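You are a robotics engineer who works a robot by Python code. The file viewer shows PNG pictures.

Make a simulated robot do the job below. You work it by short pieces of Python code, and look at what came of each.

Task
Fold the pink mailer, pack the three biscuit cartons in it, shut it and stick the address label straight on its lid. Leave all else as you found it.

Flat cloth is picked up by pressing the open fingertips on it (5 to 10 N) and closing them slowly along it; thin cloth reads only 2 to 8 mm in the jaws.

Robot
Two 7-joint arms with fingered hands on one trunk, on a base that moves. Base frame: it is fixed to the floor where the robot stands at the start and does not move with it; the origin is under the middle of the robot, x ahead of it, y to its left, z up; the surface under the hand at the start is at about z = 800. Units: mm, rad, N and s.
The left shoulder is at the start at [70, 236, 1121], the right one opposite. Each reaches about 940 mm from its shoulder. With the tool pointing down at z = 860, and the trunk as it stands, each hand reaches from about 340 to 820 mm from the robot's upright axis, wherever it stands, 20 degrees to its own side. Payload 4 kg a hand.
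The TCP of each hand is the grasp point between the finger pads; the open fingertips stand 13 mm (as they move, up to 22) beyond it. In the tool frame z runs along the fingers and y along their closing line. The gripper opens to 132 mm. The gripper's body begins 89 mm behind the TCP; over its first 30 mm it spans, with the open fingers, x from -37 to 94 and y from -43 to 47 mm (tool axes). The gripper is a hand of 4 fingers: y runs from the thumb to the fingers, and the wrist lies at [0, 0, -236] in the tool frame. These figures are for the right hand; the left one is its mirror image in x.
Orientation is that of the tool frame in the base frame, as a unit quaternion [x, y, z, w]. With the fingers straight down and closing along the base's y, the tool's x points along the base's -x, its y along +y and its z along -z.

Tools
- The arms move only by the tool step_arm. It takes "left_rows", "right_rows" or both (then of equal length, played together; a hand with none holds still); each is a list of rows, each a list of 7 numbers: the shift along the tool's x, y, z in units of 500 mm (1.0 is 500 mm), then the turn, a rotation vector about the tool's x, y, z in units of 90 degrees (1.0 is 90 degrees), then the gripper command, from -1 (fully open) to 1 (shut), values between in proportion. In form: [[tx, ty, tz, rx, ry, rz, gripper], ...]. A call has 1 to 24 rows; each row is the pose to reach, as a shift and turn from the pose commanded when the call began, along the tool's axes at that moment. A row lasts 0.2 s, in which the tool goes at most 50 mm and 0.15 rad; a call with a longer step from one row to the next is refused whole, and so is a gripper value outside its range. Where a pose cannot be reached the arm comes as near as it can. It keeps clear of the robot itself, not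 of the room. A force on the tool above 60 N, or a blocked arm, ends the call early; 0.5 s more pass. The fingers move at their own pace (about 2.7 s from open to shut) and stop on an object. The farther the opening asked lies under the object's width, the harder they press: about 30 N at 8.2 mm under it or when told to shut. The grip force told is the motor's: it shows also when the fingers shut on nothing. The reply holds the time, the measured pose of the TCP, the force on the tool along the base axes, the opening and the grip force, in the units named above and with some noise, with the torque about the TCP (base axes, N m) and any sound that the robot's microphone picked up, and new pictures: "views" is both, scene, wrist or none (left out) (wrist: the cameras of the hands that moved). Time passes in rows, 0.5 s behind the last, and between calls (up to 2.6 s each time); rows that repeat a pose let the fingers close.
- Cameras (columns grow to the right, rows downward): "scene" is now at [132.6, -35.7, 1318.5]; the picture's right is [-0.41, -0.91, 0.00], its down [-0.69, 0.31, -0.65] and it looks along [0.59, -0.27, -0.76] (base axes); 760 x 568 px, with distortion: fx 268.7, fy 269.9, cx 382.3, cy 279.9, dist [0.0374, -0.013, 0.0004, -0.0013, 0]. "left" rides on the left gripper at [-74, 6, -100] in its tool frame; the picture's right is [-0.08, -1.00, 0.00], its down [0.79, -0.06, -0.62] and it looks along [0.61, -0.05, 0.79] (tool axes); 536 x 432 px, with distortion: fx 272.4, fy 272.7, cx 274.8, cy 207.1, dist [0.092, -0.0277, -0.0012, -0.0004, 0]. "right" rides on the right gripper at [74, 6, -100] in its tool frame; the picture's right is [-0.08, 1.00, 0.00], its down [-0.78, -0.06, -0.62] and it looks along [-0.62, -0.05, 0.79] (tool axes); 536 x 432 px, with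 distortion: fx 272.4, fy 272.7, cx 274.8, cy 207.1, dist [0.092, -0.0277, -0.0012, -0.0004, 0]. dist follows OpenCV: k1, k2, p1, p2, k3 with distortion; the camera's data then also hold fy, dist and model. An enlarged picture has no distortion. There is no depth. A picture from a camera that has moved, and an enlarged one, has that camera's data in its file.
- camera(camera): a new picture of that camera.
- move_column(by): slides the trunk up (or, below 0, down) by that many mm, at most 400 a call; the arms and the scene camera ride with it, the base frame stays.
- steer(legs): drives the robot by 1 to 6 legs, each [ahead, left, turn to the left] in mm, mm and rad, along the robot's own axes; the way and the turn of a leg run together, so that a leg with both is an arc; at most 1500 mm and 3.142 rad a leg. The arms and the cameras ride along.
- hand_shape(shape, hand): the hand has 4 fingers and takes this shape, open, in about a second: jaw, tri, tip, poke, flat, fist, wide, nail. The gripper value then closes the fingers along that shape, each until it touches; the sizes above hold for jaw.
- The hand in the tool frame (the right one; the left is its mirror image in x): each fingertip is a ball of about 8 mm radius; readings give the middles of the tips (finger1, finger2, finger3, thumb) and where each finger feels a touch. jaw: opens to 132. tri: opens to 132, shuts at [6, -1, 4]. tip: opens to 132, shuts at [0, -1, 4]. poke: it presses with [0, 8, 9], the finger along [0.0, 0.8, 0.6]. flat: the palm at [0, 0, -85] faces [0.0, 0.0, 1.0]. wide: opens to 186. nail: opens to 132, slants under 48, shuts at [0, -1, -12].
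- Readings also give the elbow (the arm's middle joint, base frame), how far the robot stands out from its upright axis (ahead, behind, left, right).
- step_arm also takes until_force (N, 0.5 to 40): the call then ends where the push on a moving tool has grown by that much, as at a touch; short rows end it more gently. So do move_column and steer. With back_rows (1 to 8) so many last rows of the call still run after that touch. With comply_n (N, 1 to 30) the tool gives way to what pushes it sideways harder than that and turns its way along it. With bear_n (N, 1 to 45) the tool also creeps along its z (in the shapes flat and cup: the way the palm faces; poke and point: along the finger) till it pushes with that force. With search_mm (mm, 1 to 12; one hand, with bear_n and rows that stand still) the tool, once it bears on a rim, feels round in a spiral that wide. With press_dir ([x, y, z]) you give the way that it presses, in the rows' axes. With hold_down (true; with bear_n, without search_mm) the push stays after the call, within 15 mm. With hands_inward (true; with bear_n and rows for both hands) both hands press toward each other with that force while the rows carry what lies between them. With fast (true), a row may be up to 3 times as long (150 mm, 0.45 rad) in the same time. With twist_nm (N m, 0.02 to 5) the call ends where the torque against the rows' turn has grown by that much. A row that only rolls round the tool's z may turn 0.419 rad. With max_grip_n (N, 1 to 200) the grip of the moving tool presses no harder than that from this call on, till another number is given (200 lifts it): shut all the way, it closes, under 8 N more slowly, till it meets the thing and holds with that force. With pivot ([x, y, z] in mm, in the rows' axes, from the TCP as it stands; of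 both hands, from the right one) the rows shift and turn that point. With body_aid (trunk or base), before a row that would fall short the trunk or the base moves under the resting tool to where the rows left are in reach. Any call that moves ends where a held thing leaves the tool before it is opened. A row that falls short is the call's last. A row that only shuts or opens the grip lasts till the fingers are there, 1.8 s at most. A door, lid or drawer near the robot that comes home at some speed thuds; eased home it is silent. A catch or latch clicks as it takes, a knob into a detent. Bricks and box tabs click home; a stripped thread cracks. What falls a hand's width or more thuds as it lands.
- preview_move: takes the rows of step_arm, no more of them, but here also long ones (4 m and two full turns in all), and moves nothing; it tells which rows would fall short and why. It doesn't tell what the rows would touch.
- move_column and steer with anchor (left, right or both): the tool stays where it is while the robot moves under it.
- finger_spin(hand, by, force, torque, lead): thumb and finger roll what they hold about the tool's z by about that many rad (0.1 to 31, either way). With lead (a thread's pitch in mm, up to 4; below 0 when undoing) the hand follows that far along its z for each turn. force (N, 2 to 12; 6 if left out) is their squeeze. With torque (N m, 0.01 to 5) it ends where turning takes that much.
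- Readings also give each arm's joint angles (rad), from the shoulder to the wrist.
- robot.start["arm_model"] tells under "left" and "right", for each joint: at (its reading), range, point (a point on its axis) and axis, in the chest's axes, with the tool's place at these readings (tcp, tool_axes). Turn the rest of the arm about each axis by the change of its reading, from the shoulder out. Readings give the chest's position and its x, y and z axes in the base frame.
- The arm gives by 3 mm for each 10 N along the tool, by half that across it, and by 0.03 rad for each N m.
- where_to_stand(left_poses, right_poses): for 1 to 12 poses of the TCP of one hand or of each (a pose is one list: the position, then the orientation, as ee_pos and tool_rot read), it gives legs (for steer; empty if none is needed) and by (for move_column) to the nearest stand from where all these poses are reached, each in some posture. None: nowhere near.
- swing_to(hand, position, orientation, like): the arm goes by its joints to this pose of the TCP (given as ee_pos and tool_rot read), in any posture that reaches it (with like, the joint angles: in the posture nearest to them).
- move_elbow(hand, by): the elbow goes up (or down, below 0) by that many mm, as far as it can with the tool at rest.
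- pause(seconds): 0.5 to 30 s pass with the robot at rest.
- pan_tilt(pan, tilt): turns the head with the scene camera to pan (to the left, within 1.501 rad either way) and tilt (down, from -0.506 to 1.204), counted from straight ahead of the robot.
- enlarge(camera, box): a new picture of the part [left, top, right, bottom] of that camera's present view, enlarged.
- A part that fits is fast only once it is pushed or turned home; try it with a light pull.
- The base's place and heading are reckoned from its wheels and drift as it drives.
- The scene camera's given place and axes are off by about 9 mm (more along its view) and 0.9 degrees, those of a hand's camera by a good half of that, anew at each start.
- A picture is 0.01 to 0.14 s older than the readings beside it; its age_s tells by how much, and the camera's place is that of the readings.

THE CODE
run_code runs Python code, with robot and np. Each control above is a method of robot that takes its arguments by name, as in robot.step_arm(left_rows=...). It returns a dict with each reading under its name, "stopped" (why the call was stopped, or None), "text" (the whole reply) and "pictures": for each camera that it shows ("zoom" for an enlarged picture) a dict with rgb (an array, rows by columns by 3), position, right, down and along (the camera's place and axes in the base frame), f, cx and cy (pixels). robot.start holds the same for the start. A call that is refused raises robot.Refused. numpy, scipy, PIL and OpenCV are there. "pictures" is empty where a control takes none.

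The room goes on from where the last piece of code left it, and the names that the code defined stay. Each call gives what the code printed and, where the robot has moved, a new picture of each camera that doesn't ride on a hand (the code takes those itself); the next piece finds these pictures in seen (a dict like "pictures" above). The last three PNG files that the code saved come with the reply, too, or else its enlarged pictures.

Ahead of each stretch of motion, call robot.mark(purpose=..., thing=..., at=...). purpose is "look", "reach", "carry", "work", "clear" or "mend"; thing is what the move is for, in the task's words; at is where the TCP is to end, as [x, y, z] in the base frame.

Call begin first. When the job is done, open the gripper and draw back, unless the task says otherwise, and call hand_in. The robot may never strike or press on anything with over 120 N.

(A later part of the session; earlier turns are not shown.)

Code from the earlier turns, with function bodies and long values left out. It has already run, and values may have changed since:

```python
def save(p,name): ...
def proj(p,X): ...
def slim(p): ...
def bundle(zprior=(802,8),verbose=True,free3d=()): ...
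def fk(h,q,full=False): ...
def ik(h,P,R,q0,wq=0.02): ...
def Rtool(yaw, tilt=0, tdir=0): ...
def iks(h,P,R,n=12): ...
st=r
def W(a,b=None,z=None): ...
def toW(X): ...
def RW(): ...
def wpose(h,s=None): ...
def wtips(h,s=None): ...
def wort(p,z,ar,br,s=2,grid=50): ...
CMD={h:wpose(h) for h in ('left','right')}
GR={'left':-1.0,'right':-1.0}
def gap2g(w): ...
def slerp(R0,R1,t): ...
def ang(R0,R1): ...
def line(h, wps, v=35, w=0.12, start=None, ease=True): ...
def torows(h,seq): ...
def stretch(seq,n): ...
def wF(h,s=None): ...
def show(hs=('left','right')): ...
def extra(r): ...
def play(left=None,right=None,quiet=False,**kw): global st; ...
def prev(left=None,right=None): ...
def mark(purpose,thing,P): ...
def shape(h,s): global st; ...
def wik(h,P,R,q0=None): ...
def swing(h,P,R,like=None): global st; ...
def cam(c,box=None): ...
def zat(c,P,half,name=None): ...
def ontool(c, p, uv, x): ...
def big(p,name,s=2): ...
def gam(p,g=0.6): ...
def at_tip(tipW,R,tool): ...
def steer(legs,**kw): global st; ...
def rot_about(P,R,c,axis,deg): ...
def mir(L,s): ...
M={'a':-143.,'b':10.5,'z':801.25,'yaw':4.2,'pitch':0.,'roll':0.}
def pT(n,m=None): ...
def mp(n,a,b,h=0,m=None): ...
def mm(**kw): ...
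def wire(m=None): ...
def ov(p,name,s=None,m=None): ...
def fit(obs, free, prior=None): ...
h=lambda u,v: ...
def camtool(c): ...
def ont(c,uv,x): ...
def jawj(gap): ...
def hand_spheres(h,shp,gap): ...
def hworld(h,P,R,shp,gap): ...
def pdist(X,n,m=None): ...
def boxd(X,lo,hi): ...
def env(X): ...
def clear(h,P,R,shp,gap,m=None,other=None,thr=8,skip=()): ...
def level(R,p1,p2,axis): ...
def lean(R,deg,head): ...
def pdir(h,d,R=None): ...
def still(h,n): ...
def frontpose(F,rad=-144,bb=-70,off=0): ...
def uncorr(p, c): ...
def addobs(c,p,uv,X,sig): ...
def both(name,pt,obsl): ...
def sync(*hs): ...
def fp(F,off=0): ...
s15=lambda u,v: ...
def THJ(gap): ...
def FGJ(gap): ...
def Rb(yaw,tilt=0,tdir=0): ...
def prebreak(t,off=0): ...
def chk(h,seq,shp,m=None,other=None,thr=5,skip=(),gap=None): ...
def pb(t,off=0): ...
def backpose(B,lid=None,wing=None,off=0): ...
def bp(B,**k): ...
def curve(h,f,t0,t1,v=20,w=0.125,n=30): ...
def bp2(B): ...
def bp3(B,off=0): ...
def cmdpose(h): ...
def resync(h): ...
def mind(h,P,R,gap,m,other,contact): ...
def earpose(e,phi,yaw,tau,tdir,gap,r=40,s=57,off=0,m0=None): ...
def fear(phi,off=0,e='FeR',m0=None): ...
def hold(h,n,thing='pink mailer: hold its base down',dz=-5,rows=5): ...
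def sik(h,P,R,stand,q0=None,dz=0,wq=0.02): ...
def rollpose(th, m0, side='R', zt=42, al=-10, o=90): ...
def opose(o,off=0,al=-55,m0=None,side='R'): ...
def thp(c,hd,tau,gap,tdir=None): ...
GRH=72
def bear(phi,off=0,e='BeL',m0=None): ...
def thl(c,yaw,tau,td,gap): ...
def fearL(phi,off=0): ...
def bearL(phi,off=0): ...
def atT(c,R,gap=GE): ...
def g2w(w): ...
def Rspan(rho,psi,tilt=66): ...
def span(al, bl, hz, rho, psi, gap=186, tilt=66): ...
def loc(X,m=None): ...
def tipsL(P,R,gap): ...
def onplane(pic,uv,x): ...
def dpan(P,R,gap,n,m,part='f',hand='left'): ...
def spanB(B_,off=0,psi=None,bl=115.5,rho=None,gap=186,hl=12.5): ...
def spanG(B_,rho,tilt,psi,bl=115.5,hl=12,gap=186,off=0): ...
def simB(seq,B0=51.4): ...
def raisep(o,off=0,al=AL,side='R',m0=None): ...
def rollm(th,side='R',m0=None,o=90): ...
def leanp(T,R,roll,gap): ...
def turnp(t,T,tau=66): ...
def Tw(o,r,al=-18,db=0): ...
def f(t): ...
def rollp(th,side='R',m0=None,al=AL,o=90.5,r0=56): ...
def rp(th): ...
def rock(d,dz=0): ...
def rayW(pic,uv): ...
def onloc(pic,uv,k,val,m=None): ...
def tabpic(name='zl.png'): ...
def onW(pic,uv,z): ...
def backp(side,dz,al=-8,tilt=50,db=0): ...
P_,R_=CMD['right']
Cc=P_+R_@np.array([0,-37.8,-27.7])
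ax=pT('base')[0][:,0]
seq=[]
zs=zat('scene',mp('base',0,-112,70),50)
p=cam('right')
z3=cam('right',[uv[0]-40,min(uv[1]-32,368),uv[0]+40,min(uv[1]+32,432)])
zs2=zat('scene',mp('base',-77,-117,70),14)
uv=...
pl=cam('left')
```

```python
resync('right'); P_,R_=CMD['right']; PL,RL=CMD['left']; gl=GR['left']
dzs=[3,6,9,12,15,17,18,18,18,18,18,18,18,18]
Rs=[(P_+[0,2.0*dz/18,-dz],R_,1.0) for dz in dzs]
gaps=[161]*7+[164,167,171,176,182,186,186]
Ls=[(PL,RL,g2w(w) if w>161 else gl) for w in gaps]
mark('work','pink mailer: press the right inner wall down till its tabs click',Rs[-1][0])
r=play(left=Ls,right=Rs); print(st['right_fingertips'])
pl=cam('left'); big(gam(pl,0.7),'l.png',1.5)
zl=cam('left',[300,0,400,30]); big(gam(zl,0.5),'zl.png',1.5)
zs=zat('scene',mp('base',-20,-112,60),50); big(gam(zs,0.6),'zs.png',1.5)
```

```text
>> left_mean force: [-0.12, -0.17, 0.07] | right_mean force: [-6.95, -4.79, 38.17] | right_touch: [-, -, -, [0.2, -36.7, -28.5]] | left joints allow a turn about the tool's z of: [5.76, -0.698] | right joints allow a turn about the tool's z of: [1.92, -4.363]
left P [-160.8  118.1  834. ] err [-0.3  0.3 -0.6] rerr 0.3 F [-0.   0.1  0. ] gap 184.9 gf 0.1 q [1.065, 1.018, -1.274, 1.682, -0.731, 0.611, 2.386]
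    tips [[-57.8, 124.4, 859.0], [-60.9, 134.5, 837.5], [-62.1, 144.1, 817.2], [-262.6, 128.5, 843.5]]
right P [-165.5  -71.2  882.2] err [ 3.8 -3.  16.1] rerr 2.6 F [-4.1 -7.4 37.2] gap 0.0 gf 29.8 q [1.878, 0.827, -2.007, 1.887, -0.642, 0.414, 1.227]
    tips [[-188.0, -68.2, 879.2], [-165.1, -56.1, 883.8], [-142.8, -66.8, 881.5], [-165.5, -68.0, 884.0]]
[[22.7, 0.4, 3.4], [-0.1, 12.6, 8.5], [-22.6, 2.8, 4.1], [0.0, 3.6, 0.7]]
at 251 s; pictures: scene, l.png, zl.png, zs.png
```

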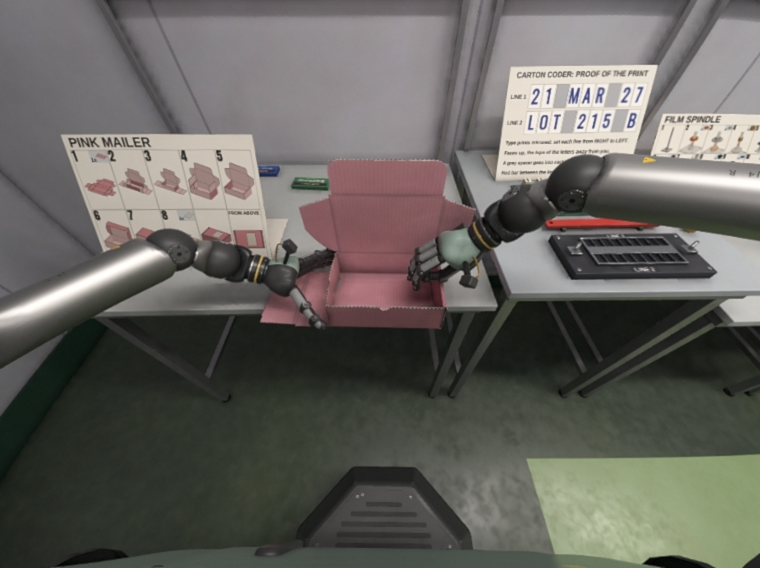

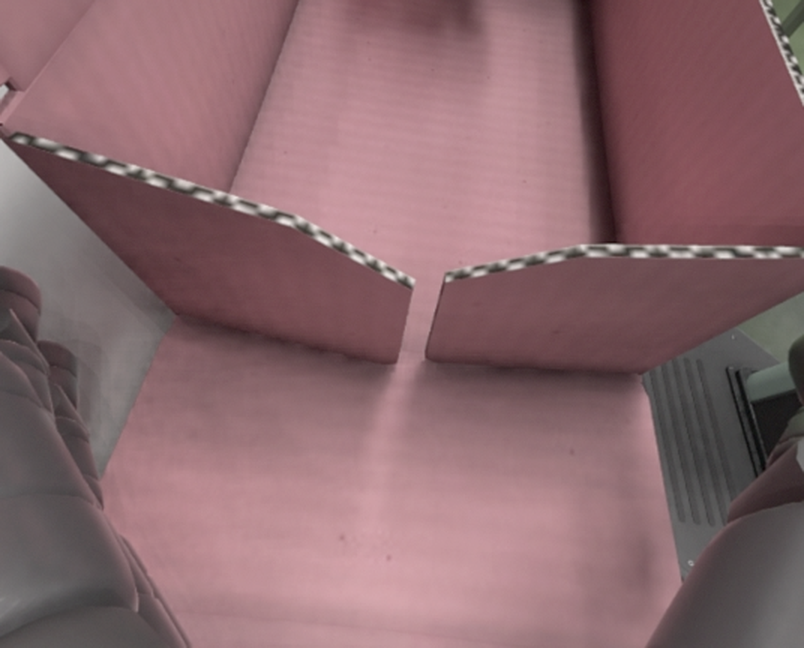

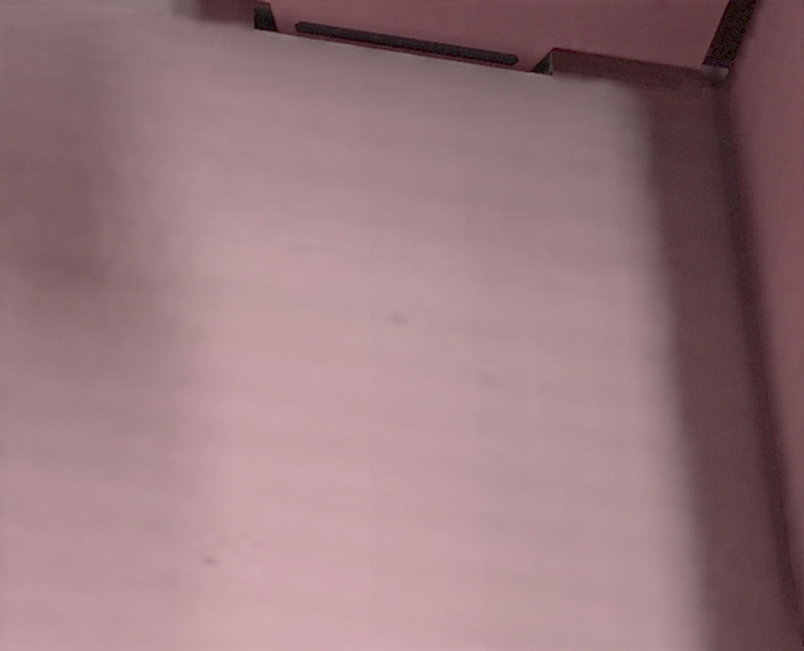

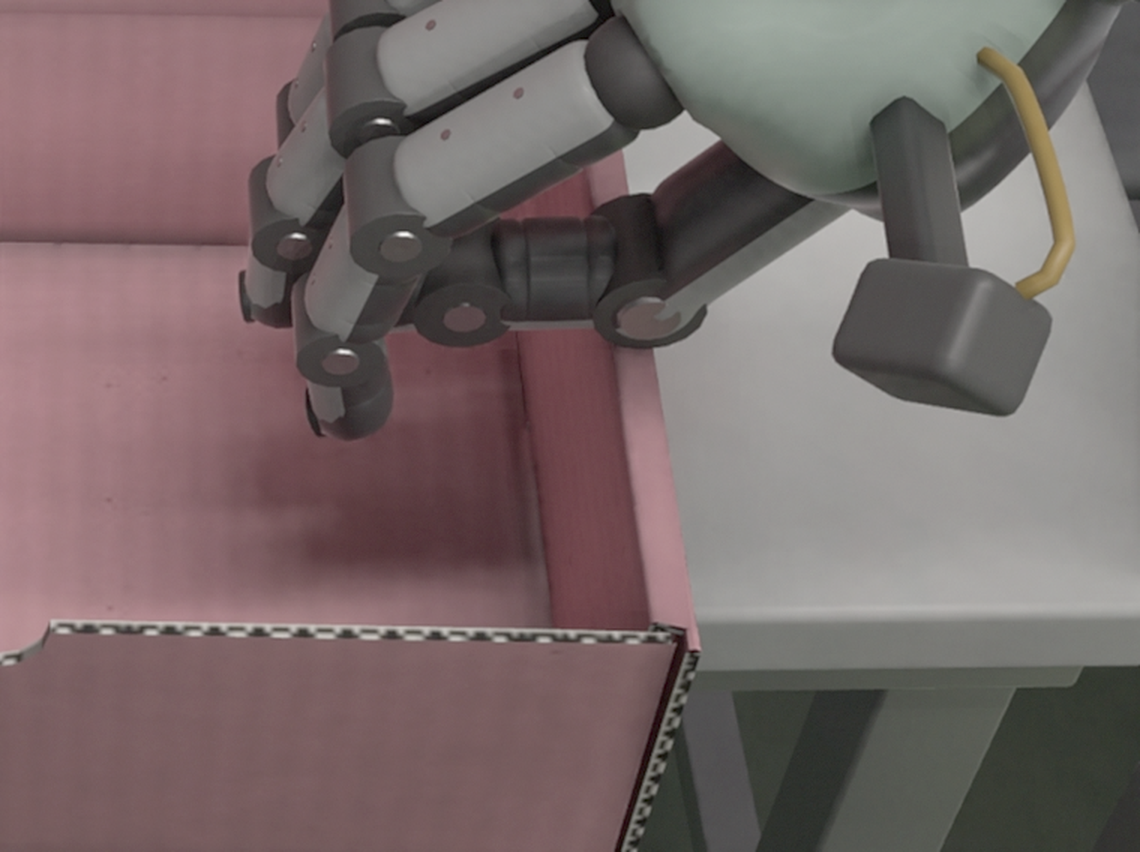

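```python
P_,R_=CMD['right']
Rs=[(P_+[0,-1.5*dz/19,dz],R_,1.0) for dz in (6,11,15,18,19.5,19.5,19.5,19.5)]
mark('mend','pink mailer: let the long walls slip out from under the roll',Rs[-1][0])
r=play(right=Rs); print(st['right_fingertips'])
pl=cam('left'); big(gam(pl,0.7),'l.png',1.5)
zl=cam('left',[300,0,400,30]); big(gam(zl,0.5),'zl.png',1.5)
zs=zat('scene',mp('base',-20,-112,60),50); big(gam(zs,0.6),'zs.png',1.5)
```

```text
>> left_mean force: [-0.07, -0.13, 0.01] | right_mean force: [1.14, -0.95, 3.51] | right_touch: [-, -, -, [-0.7, -39.0, -29.6]] | right joints allow a turn about the tool's z of: [1.92, -4.363]
right P [-169.3  -70.3  885.2] err [-0.1 -0.6 -0.4] rerr 0.3 F [ 1.1 -0.3  3.5] gap 0.0 gf 30.1 q [1.866, 0.857, -1.991, 1.897, -0.627, 0.436, 1.22]
    tips [[-191.9, -70.9, 881.7], [-168.6, -56.3, 887.4], [-146.2, -69.3, 883.0], [-168.6, -68.5, 888.5]]
[[22.6, -2.8, 1.8], [-0.6, 11.9, 7.8], [-23.1, -0.8, 2.7], [-0.8, 3.5, -1.2]]
at 254 s; pictures: scene, l.png, zl.png, zs.png
```

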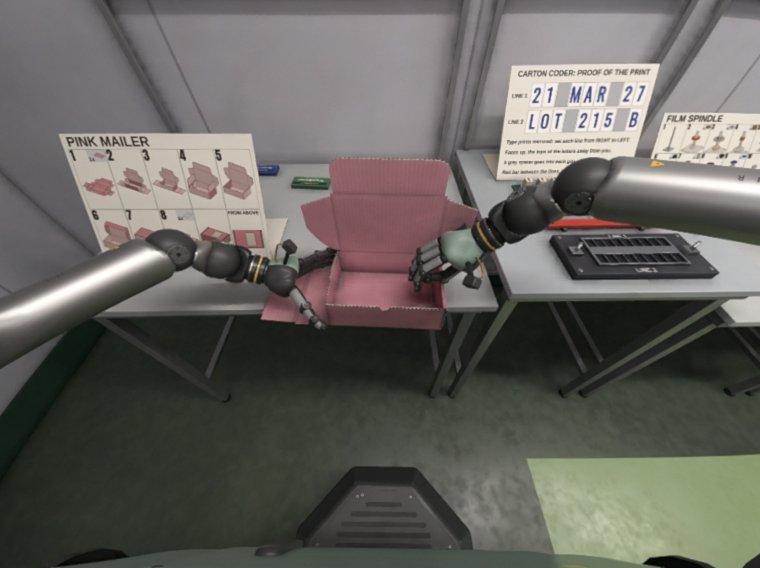

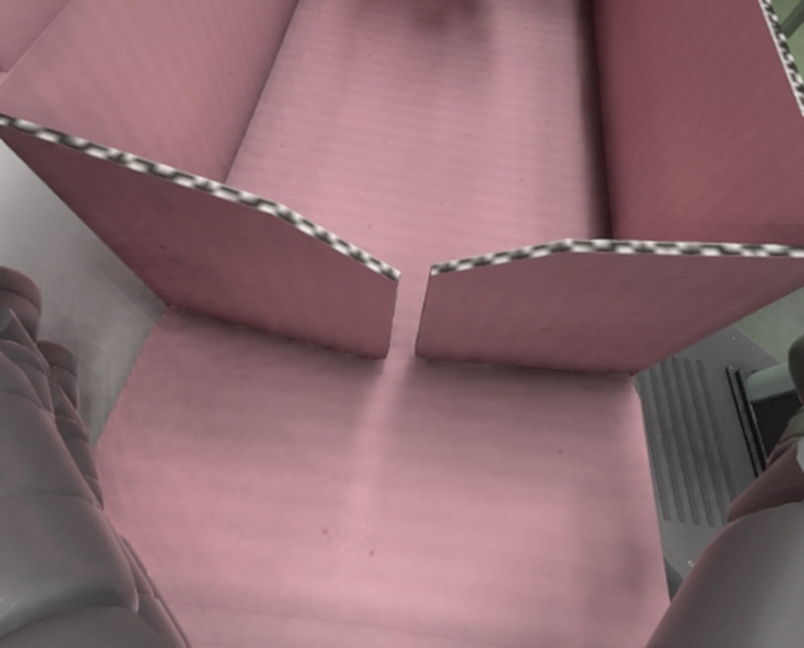

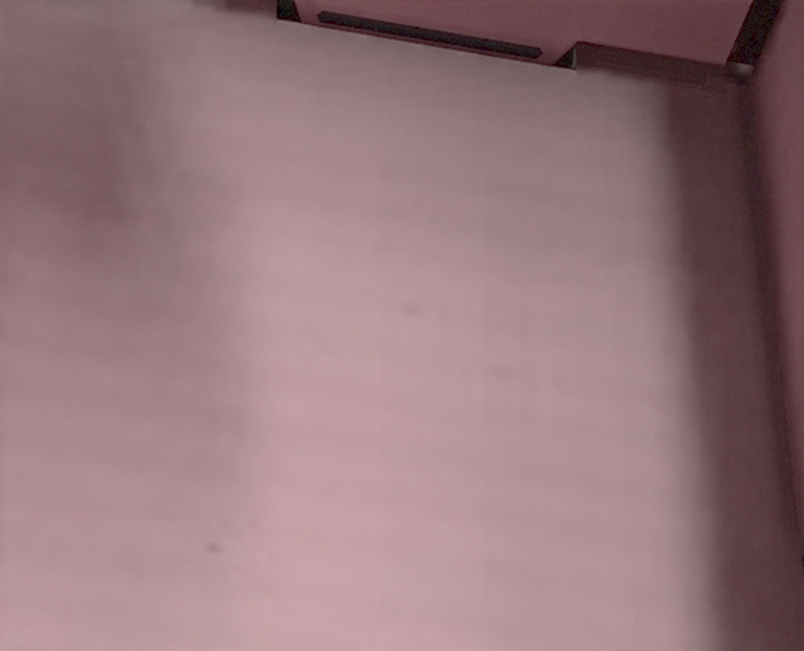

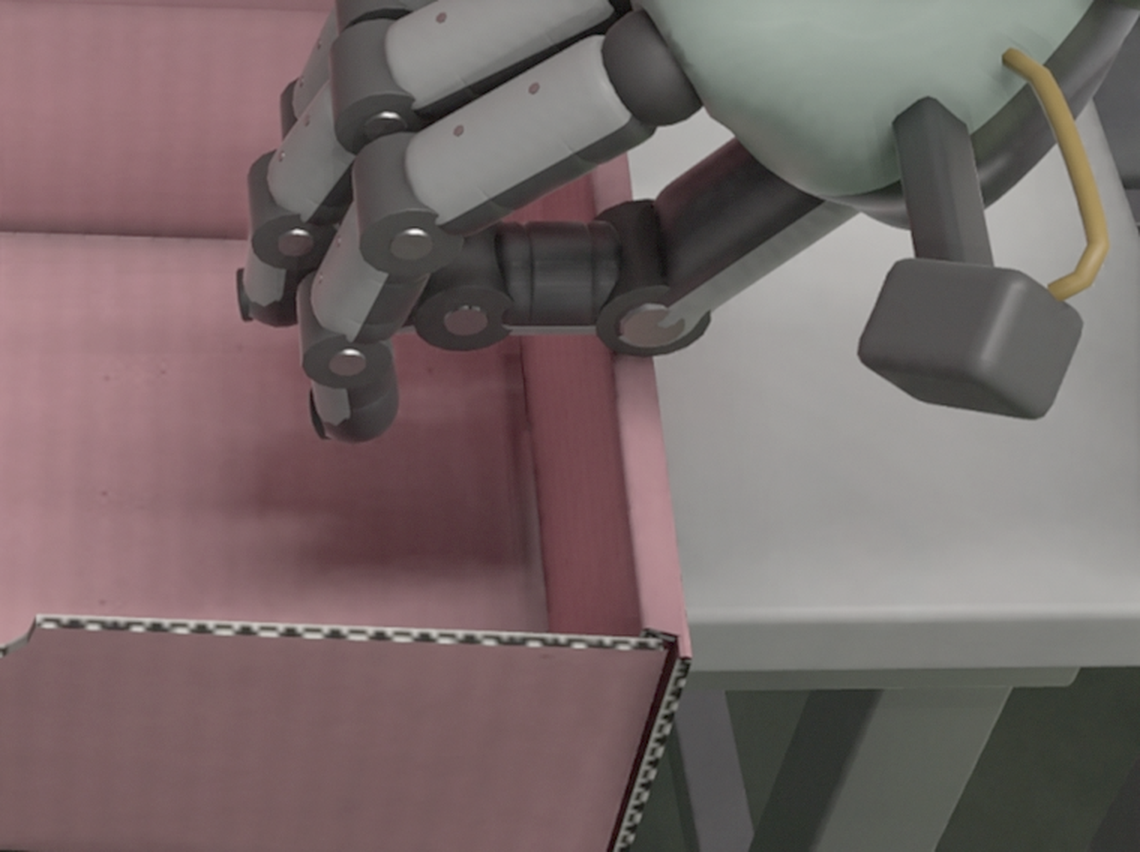

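```python
q=zat('scene',mp('base',0,0,40),130); save(q,'q.png'); big(q,'q.png',1.5)
M.update(F=90.5,B=90.5,lid=0,sR=65,iR=115,oR=90,FeR=90,BeR=90,FeL=84.5,BeL=81.7)
ov(q,'ovz.png')
```

```text
at 256 s; pictures: q.png, ovz.png
```

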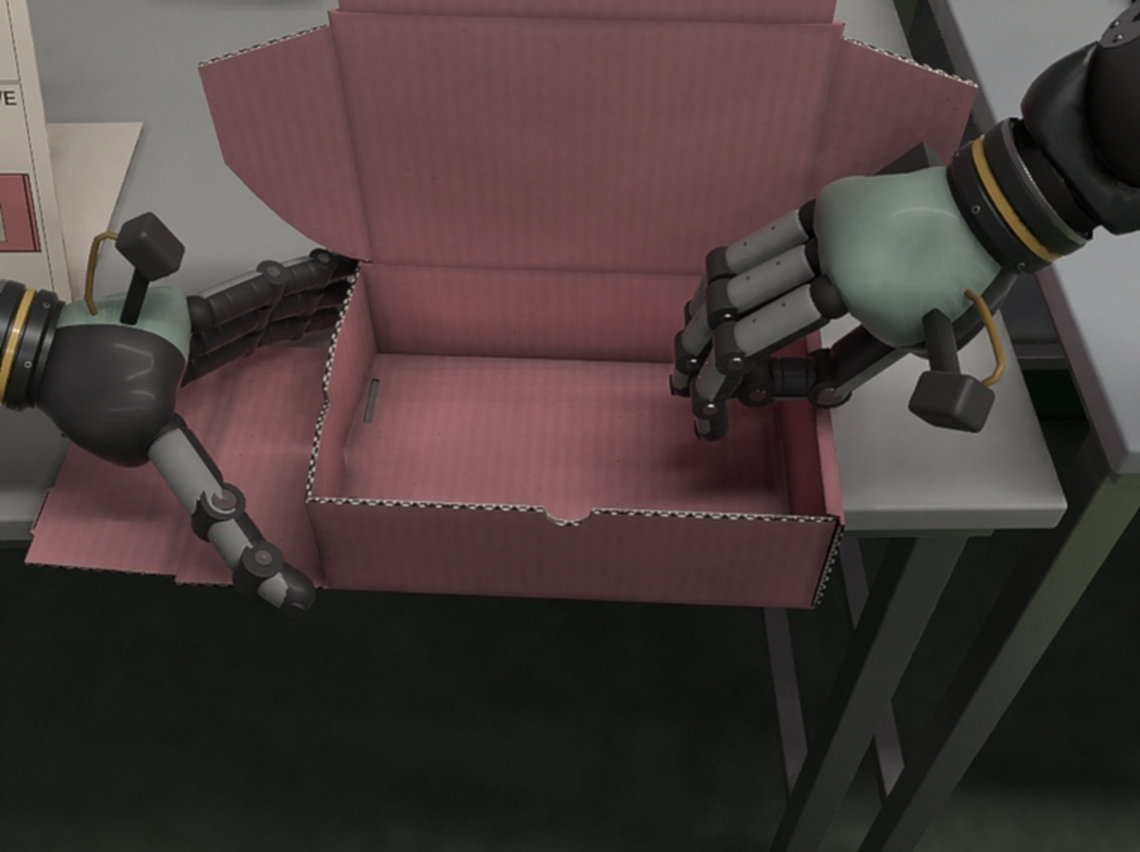

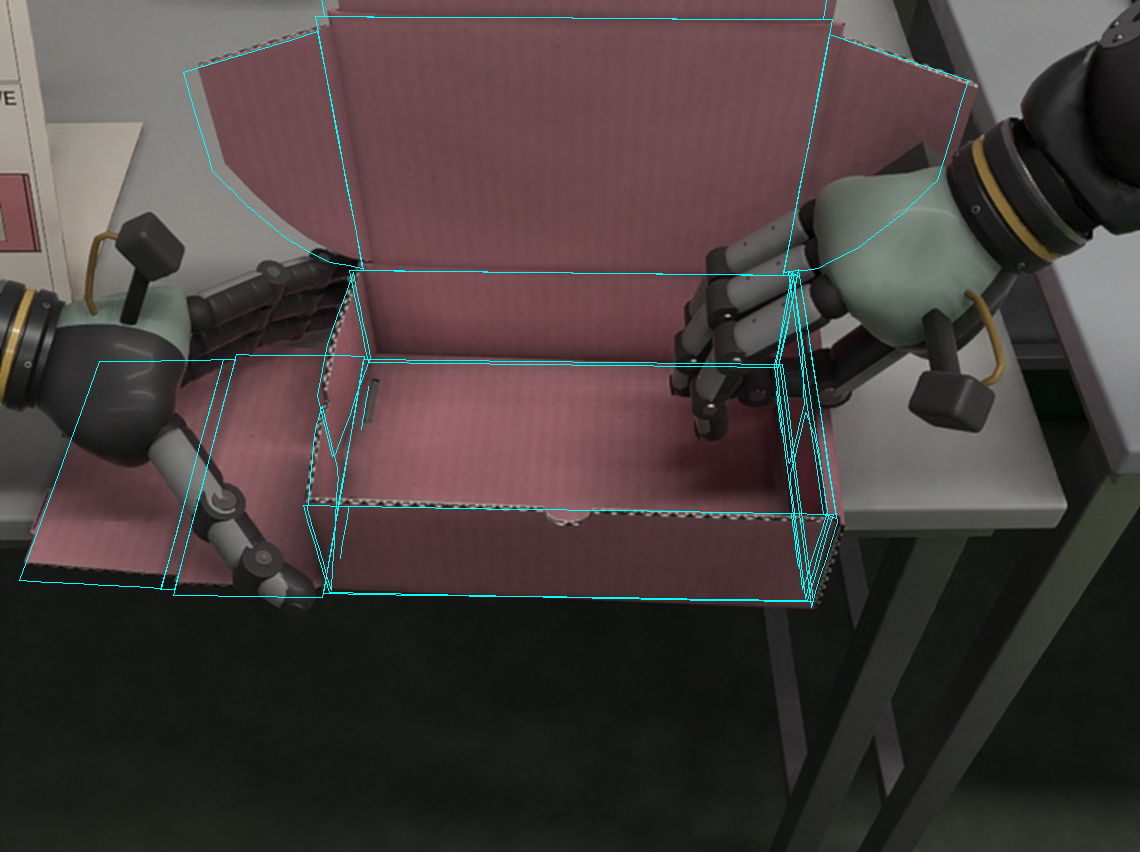

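```python
fit([(q,s15(837,520),'F',-154.5,-120),(q,s15(308,501),'F',-154.5,120),(q,s15(358,268),'B',154,120),(q,s15(176,581),'oL',-81,198),(q,s15(25,562),'iL',-74,278),
     (q,s15(844,24),'lid',309.5,-112.5),(q,s15(329,11),'lid',309.5,112.5),(q,s15(817,606),'oR',-81,-122.5),(q,s15(843,526),'oR',-81,-198),(q,s15(377,353),'base',77.25,118.3)],['a','b','yaw','lid'])
othR=('right',)+wpose('right')+('jaw',0)
def inpose(bl,hz,gap,tilt=45,al=0):
    R=Rspan(0,0,tilt); mid=(FGJ(gap)+THJ(gap))/2
    return at_tip(mp('base',al,bl,hz),R,mid),R,g2w(gap)
PL,RL=CMD['left']
wp=[(PL+[-2,28,22],RL,g2w(165)),inpose(138,95,125,55,-4),inpose(95,112,104,48,-2),inpose(45,85,100),inpose(35,50,102)]
seq=line('left',wp,v=22,w=0.1); print(len(seq))
for i,(p_,r_,g_) in enumerate(seq):
    c=clear('left',p_,r_,'jaw',(1-g_)*93,M,othR,thr=8)
    if c: print(i,round((1-g_)*93),c)
for gp in (112,118,124,130,136):
    p_,r_,g_=inpose(35,50,gp); print(gp,clear('left',p_,r_,'jaw',gp,M,othR,thr=3))
prev(left=seq)
```

```text
{'a': -160.6, 'b': -1.4, 'yaw': -2.1, 'lid': 0.3}
res mm [-0.6 -1.5 -0.5 -1.7  1.  -1.8  1.   1.3  1.3  1.9  0.2 -0.6 -0.6  0.4 -2.   2.1 -1.7 -0.1  1.8  1.4]
12
2 154 {'wL:f0': -4.2, 'wL:f1': 4.7, 'wL:ftip': -5.8}
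3 136 {'wL:f0': -1.7, 'wL:f1': 2.1, 'wL:ftip': -3.9}
4 121 {'lid:f0': 7.3, 'lid:ftip': 2.6, 'wL:f0': 1.2, 'wL:f1': 3.8, 'wL:ftip': 2.3}
5 111 {'lid:f0': 2.9, 'lid:f1': 5.6, 'lid:ftip': 5.8, 'BeL:ftip': 6.9, 'wL:f0': 3.1, 'wL:f1': 5.0, 'wL:ftip': 6.1}
6 104 {'lid:f0': 4.2, 'lid:f1': 5.8, 'wL:f0': 4.6, 'wL:f1': 6.1}
7 102 {'lid:f0': 4.0, 'lid:f1': 5.5, 'wL:f0': 7.4, 'wL:f1': 6.5}
8 101 {'lid:f0': 3.8, 'lid:f1': 5.3}
9 100 {'B:f0': 4.3, 'B:f1': 7.4, 'lid:f0': 3.7, 'lid:f1': 5.1}
10 101 {'F:th0': 3.8, 'F:th1': 6.0, 'B:f0': 4.0, 'B:f1': 5.5, 'lid:f0': 3.7, 'lid:f1': 5.1}
11 102 {'F:th0': 3.4, 'F:th1': 4.0, 'F:thtip': 8.0, 'B:f0': 3.8, 'B:f1': 5.3, 'B:ftip': 7.9, 'lid:f0': 3.6, 'lid:f1': 5.1}
112 {'F:th0': -0.5, 'F:th1': 0.9, 'B:f0': 0.9, 'lid:f0': 0.7, 'lid:f1': 2.9}
118 {'F:th0': -2.8, 'F:th1': -0.9, 'F:thtip': 0.4, 'B:f0': -0.8, 'B:f1': 1.7, 'B:ftip': 0.7, 'lid:f0': -1.0, 'lid:f1': 1.5, 'lid:ftip': 2.3}
124 {'F:th0': -5.2, 'F:th1': -2.8, 'F:thtip': -2.4, 'B:f0': -2.5, 'B:f1': 0.3, 'B:ftip': -2.3, 'lid:f0': -2.7, 'lid:f1': 0.1, 'lid:ftip': -0.0}
130 {'F:th0': -7.5, 'F:th1': -4.6, 'F:thtip': -5.3, 'B:f0': -4.3, 'B:f1': -1.0, 'B:ftip': -5.3, 'lid:f0': -4.4, 'lid:f1': -1.2, 'lid:ftip': -2.0}
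136 {'F:th0': -9.6, 'F:th1': -6.4, 'F:thtip': -8.2, 'B:f0': -6.2, 'B:f1': -2.5, 'B:ftip': -8.3, 'lid:f0': -6.1, 'lid:f1': -2.7, 'lid:ftip': -3.2}
every row is in reach
left fingertips at the last pose, as now bent (base frame): [[347.0, -360.0, 879.0], [351.0, -345.0, 862.0], [358.0, -330.0, 846.0], [166.0, -262.0, 866.0]]
at 258 s; pictures: scene
```

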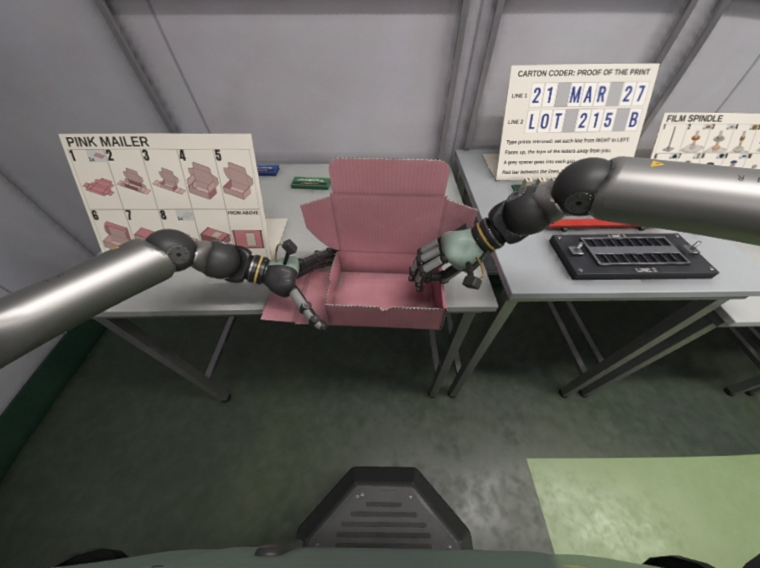

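```python
wp=[(PL+[-6,30,8],RL,g2w(165)),inpose(160,52,135,62,-22),inpose(145,92,105,55,-16),inpose(100,112,90,48,-5),inpose(45,88,88),inpose(35,50,92)]
seq=line('left',wp,v=16,w=0.1); print(len(seq))
gp=186
for i,(p_,r_,g_) in enumerate(seq):
    gp=max((1-g_)*93,gp-9)
    c=clear('left',p_,r_,'jaw',gp,M,othR,thr=6)
    if c: print(i,round(gp),c)
P_,R_=CMD['right']; Rs=[(P_+[0,0.4*min(1,(i+1)/3),-3.5*min(1,(i+1)/3)],R_,1.0) for i in range(len(seq))]
ok=True
mark('mend','pink mailer: spread its long walls from inside',seq[-1][0])
play(left=seq,right=Rs); print(st['left_fingertips'])
pl=cam('left'); ov(pl,'ovl.png')
q=zat('scene',mp('base',0,0,40),130); ov(q,'ovz.png')
```

```text
19
  >> right_touch: [-, -, -, [-0.5, -38.8, -28.5]] | left joints allow a turn about the tool's z of: [5.934, -0.524] | right joints allow a turn about the tool's z of: [1.92, -4.363]
left P [-158.4   37.   855.6] err [-0.2  0.   1.1] rerr 0.4 F [-0.2  0.  -0.4] gap 91.0 gf 0.0 q [1.321, 0.768, -1.333, 1.726, -1.03, 0.319, 2.529]
    tips [[-105.7, 14.8, 867.9], [-105.0, 31.1, 852.0], [-104.5, 47.1, 835.7], [-212.9, 36.5, 852.7]]
right P [-169.2  -70.7  884. ] err [ 0.  -1.3  1.9] rerr 0.7 F [-0.7 -2.6 11.3] gap 0.0 gf 30.0 q [1.878, 0.846, -2.012, 1.899, -0.616, 0.429, 1.227]
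    tips [[-191.7, -69.8, 880.4], [-168.5, -56.6, 886.1], [-146.2, -69.0, 882.0], [-169.3, -68.2, 887.1]]
[[-23.0, 53.5, 5.5], [-0.2, 53.6, 5.1], [22.6, 53.5, 5.2], [0.4, -54.4, 4.0]]
at 264 s; pictures: scene, ovl.png, ovz.png
```

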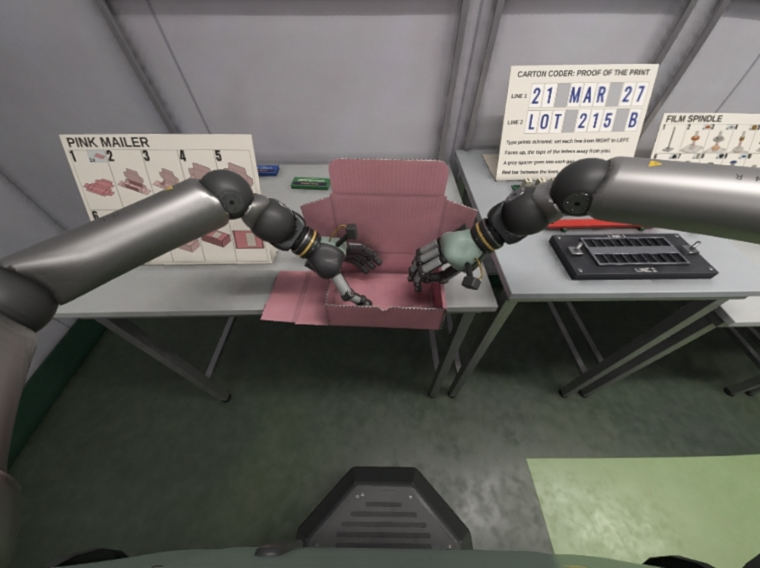

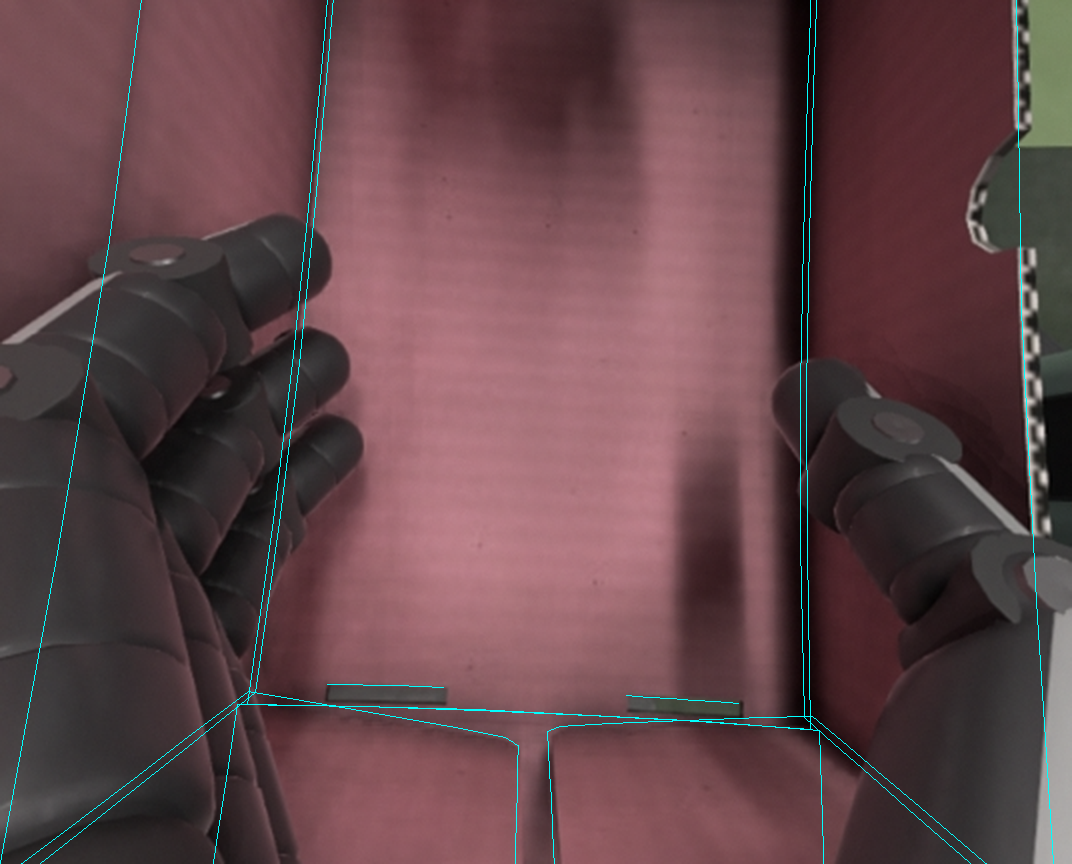

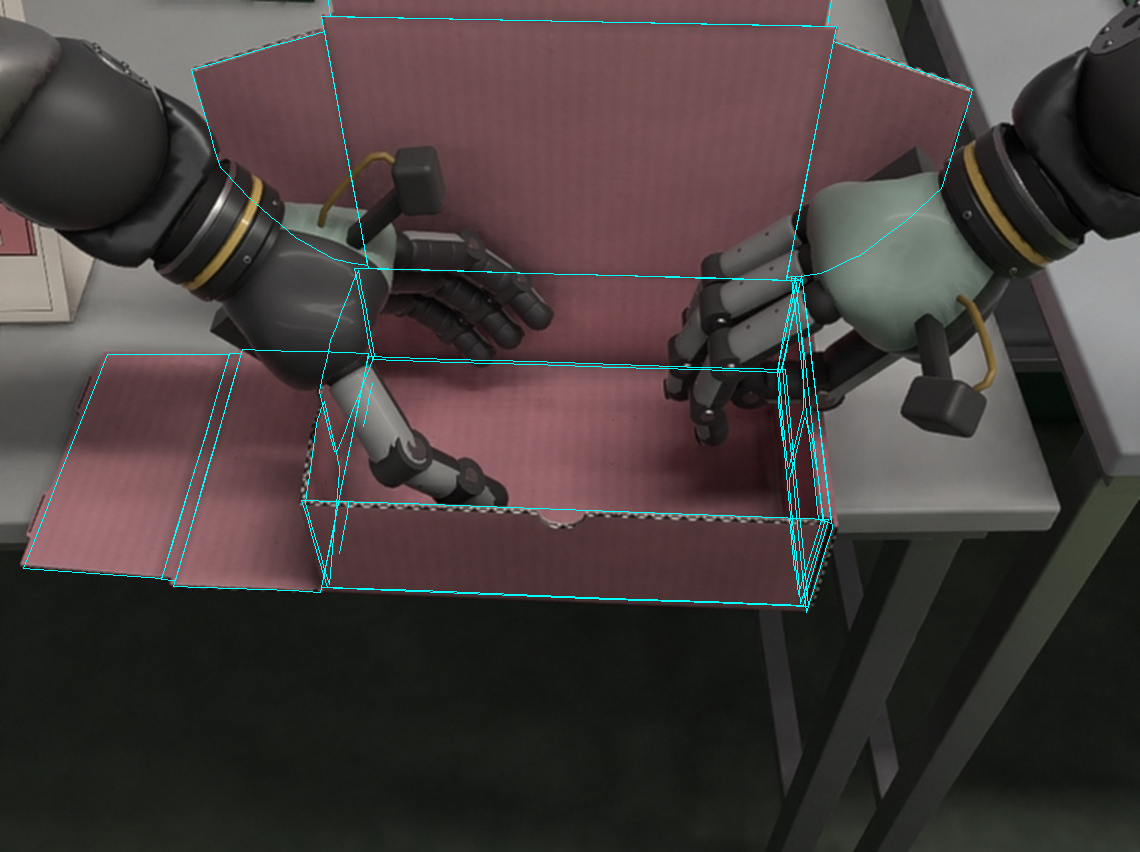

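```python
PL,RL=CMD['left']
seq=[(PL,RL,g2w(w)) for w in (101,110,116,120,124,127,130,130,130)]
play(left=seq); show(['right']); print(st['left_fingertips'])
pl=cam('left'); ov(pl,'ovl.png')
zs=zat('scene',mp('base',-20,-112,60),50); big(gam(zs,0.6),'zs.png',1.5)
```

```text
>> left_mean force: [0.25, 0.03, 0.16] | left_touch: [-, -, [24.7, 80.4, 6.6], [2.6, -82.3, 8.0]] | right_mean force: [0.03, -0.89, 10.24] | right_touch: [-, -, -, [0.4, -39.9, -30.4]] | left joints allow a turn about the tool's z of: [5.934, -0.524] | heard: click, click
left P [-158.2   37.   855.4] err [0.  0.1 0.9] rerr 0.3 F [ 0.2 -0.2 -0.4] gap 130.0 gf 0.0 q [1.321, 0.768, -1.333, 1.728, -1.03, 0.319, 2.529]
    tips [[-85.2, 14.6, 868.2], [-85.7, 30.7, 851.1], [-85.8, 45.7, 834.2], [-232.4, 36.6, 852.9]]
right P [-170.9  -70.5  883.2] err [-1.7 -1.1  1.1] rerr 0.6 F [-0.3 -2.2  9.9] gap 0.0 gf 29.7 q [1.874, 0.848, -2.012, 1.899, -0.614, 0.429, 1.225]
    tips [[-193.8, -72.5, 878.6], [-170.2, -56.4, 885.4], [-148.1, -70.9, 880.9], [-171.0, -68.0, 886.3]]
[[-23.1, 73.8, 4.8], [0.3, 72.7, 5.4], [22.9, 72.1, 6.7], [-0.3, -74.1, 4.2]]
at 271 s; pictures: scene, ovl.png, zs.png
```

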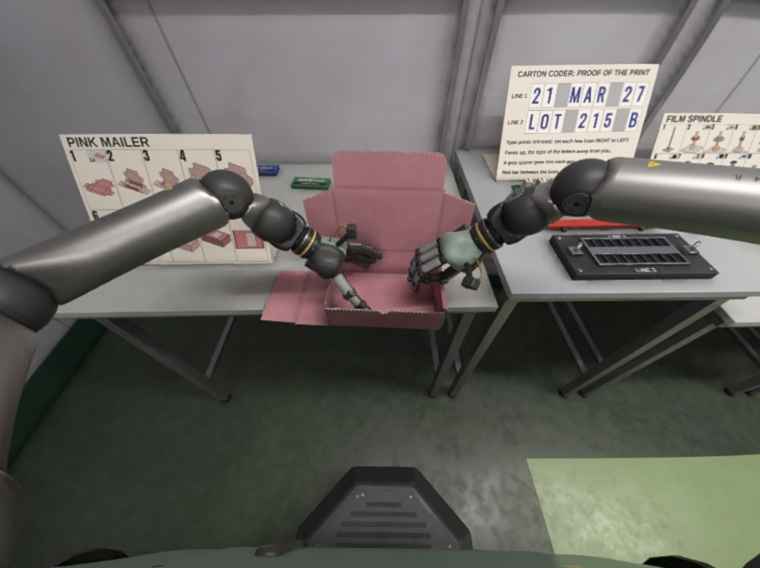

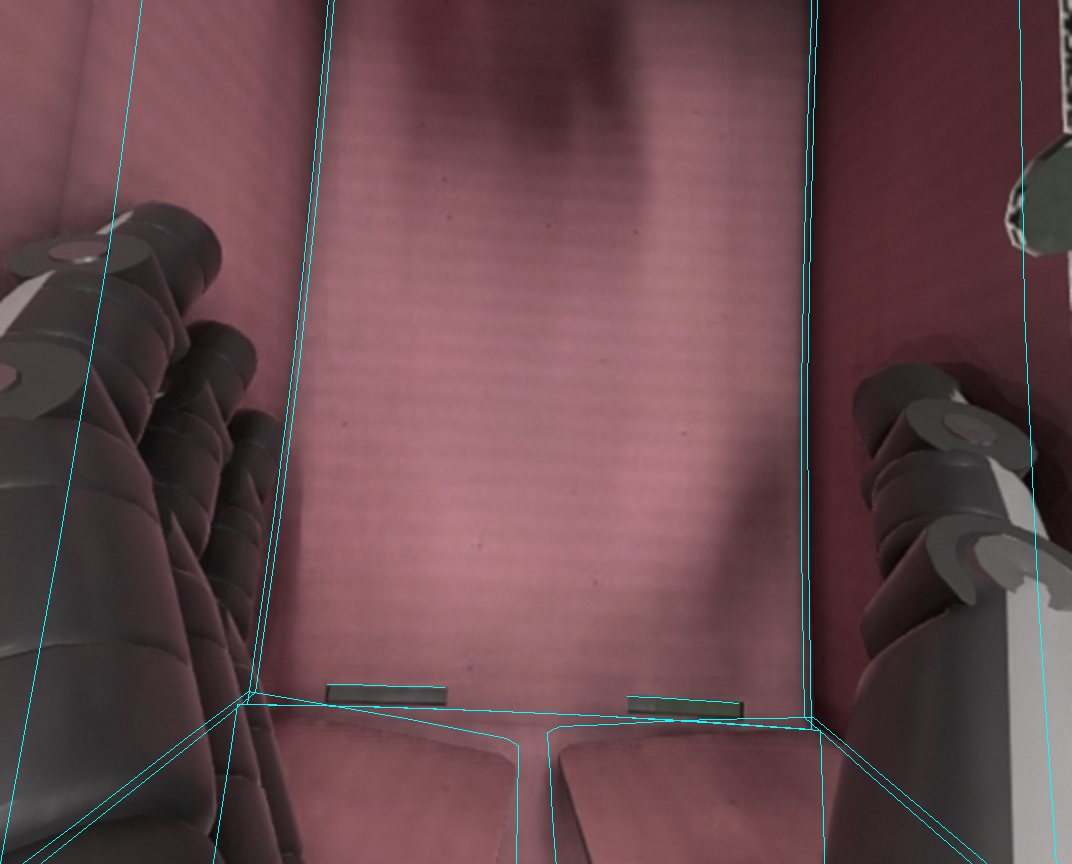

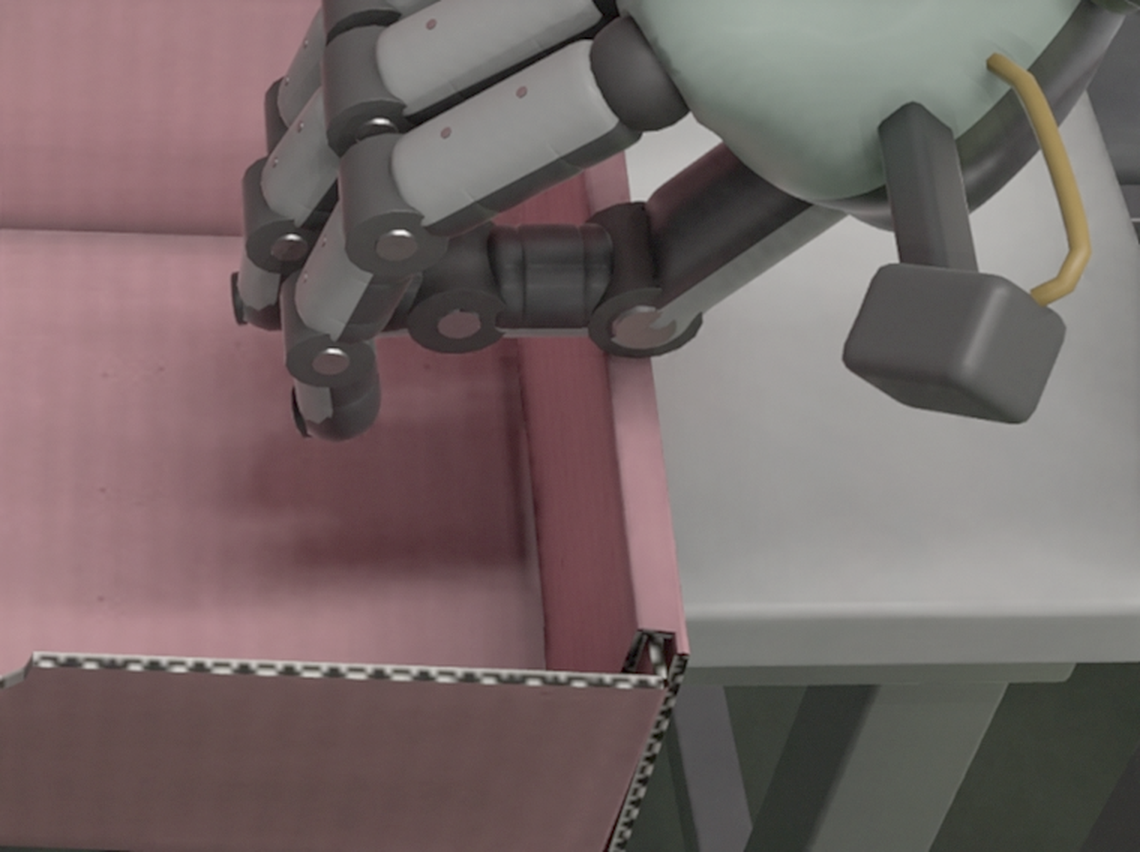

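```python
M.update(F=85,B=85,sR=90,iR=90,lid=0)
GW={'left':93.,'right':66.}
def chk2(h_,seq,m=None,other=None,thr=5,skip=(),lag=True):
    gp=(1-GR[h_])*GW[h_]
    for i,(p_,r_,g_) in enumerate(seq):
        w=(1-g_)*GW[h_]; gp=float(np.clip(w,gp-9.5,gp+9.5)) if lag else w
        o=other(i) if callable(other) else other; m_=m(i) if callable(m) else (m or M)
        c=clear(h_,p_,r_,'jaw',gp,m_,o,thr=thr,skip=skip)
        if c: print(' ',h_,i,round(gp),c)
GL=136
def lpose(o,off=0,al=None):
    m=mm(oL=o); r=np.interp(o,[0,35,60,88],[128,112,80,45]); al=np.interp(o,[0,20,75],[-62,-62,-25]) if al is None else al
    pn='iL' if r>82.5 else 'oL'
    c=mp(pn,al,122.5+r,-9.5-off,m); hd=np.interp(o,[0,60],[-72,-90]); R=Rb(hd,np.interp(o,[0,30,90],[86,80,92.5]),hd)
    return at_tip(c,R,THJ(GL)),R,g2w(GL)
q_=[1,1.2,-1.4,2,-.3,.7,1]
for o in (0,10,20,35,48,60,72,82,90):
    P_,R_,g_=lpose(o); q_,e,mg,el=wik('left',P_,R_,q_); print(o,P_.round(0),{k:v for k,v in clear('left',P_,R_,'jaw',GL,mm(oL=o),None,thr=10).items()},q_.round(1),round(mg,2),el.round(0))
def thl(c,yaw,tau,td,gap):
    R=Rb(yaw,tau,td); return at_tip(c,R,THJ(gap)),R,g2w(gap)
l0=lpose(0,6); t0=l0[0]+l0[1]@THJ(GL); print(t0)
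Lp=line('left',[inpose(36,56,112),inpose(48,92,96),inpose(105,120,100,50,-14),thl((-235,190,885),-40,60,-82,115),thl((-258,245,835),-68,78,-72,GL),lpose(0,7,al=-102),lpose(0,6)],v=30,w=0.13)
RH=(mp('base',-2,-46,17.5),Rb(90)); print(RH[0])
P_,R_=CMD['right']
Rp_=line('right',[(P_+[0,0,20],R_,gap2g(10)),(P_+[0,16,30],Rb(90,22,90),gap2g(48)),(RH[0]+[0,0,75],RH[1],gap2g(GRH)),(RH[0],RH[1],gap2g(GRH))],v=14,w=0.09)
print(len(Lp),len(Rp_))
n=max(len(Lp),len(Rp_)+4); Lp=stretch(Lp,n); Rp_=stretch([(P_,R_,1.0)]*4+Rp_,n)
chk2('left',Lp,other=lambda i:('right',Rp_[i][0],Rp_[i][1],'jaw',(1-Rp_[i][2])*66),thr=7)
chk2('right',Rp_,thr=7)
```

```text
0 [-213.  248.  868.] {'iL:th0': -3.9, 'iL:th1': -7.7, 'iL:thtip': -0.3} [ 0.3  1.4 -0.9  1.8 -0.1  0.9  1. ] 0.72 [-581.  573. 1052.]
10 [-213.  241.  890.] {'iL:th0': -1.3, 'iL:th1': -6.7, 'iL:thtip': 0.2} [ 0.3  1.4 -0.7  1.8 -0.3  0.9  0.9] 0.69 [-580.  572. 1050.]
20 [-213.  230.  909.] {'iL:th0': 1.4, 'iL:th1': -2.1, 'iL:thtip': 0.3} [ 0.3  1.3 -0.6  1.8 -0.4  0.9  0.9] 0.68 [-573.  570. 1047.]
35 [-204.  211.  934.] {'iL:th0': 4.1, 'iL:th1': 6.2, 'iL:thtip': 0.2} [ 0.6  1.3 -0.8  1.8 -0.6  0.9  0.9] 0.7 [-545.  565. 1049.]
48 [-197.  188.  943.] {'sL:thtip': 6.7, 'iL:th0': 6.4, 'iL:thtip': 0.2} [ 0.8  1.2 -0.9  1.8 -0.6  1.   0.9] 0.75 [-519.  555. 1040.]
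60 [-190.  168.  943.] {'oL:thtip': 1.3, 'sL:th0': 8.4, 'sL:thtip': 0.3, 'iL:th0': 8.1, 'iL:thtip': 0.6} [ 0.9  1.2 -1.   1.7 -0.6  1.   0.9] 0.82 [-494.  542. 1032.]
72 [-182.  152.  937.] {'oL:th0': 9.3, 'oL:thtip': 0.3, 'sL:thtip': 4.9} [ 0.8  1.1 -1.   1.7 -0.6  1.   0.9] 0.85 [-484.  533. 1016.]
82 [-180.  143.  929.] {'FeL:thtip': 4.8, 'oL:th0': 9.8, 'oL:thtip': 0.2} [ 0.8  1.1 -1.   1.6 -0.6  1.   0.8] 0.87 [-481.  526. 1003.]
90 [-181.  138.  923.] {'FeL:th0': 7.4, 'FeL:thtip': -2.3, 'oL:th0': 10.0, 'oL:thtip': 0.2} [ 0.8  1.  -0.9  1.6 -0.6  1.   0.8] 0.88 [-480.  521.  994.]
[-213.6  251.   784.4]
[-164.3  -47.2  819.4]
22 19
  left 0 120 {'F:th0': 5.1, 'F:thtip': 6.0, 'B:f0': 5.0, 'B:ftip': 4.5, 'lid:f0': 6.4}
  left 21 136 {'iL:th0': 2.1, 'iL:th1': -3.9, 'iL:thtip': 5.7}
  left 22 136 {'iL:th0': 2.1, 'iL:th1': -3.9, 'iL:thtip': 5.7}
  right 0 0 {'FeR:th1': 0.1, 'BeR:th1': 6.1, 'oR:th1': -10.4, 'sR:th1': -11.0, 'iR:th1': -8.4}
  right 1 0 {'FeR:th1': 0.1, 'BeR:th1': 6.1, 'oR:th1': -10.4, 'sR:th1': -11.0, 'iR:th1': -8.4}
  right 2 0 {'FeR:th1': 0.1, 'BeR:th1': 6.1, 'oR:th1': -10.4, 'sR:th1': -11.0, 'iR:th1': -8.4}
  right 3 0 {'FeR:th1': 0.1, 'BeR:th1': 6.1, 'oR:th1': -10.4, 'sR:th1': -11.0, 'iR:th1': -8.4}
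  right 4 4 {'oR:th1': -3.0, 'sR:th1': -3.9, 'iR:th1': -3.9}
  right 5 9 {'oR:th1': 5.7, 'sR:th1': 4.5, 'iR:th1': 4.5}
  right 17 72 {'sR:th0': 5.8, 'iR:th0': 5.8}
  right 18 72 {'sR:th0': 5.5, 'sR:th1': 3.2, 'iR:th0': 4.8, 'iR:th1': 3.2}
  right 19 72 {'sR:th1': 1.0, 'iR:th0': 4.9, 'iR:th1': 1.0}
  right 20 72 {'FeR:th1': 6.9, 'oR:th1': 5.8, 'sR:th1': -0.9, 'iR:th0': 4.9, 'iR:th1': -0.9}
  right 21 72 {'FeR:th1': 5.1, 'oR:th1': 4.7, 'sR:th1': -2.5, 'sR:th2': 5.5, 'iR:th0': 5.0, 'iR:th1': -2.8, 'iR:th2': 5.5}
  right 22 72 {'base:ftip': 3.9, 'base:thtip': 3.9, 'FeR:th1': 3.4, 'BeR:th1': 5.6, 'oR:th1': 4.7, 'sR:th1': 2.8, 'sR:th2': 3.5, 'iR:th0': 5.1, 'iR:th1': -2.8, 'iR:th2': 3.5, 'table:ftip': 6.8}
at 271 s; pictures: none, as the robot has not moved
```

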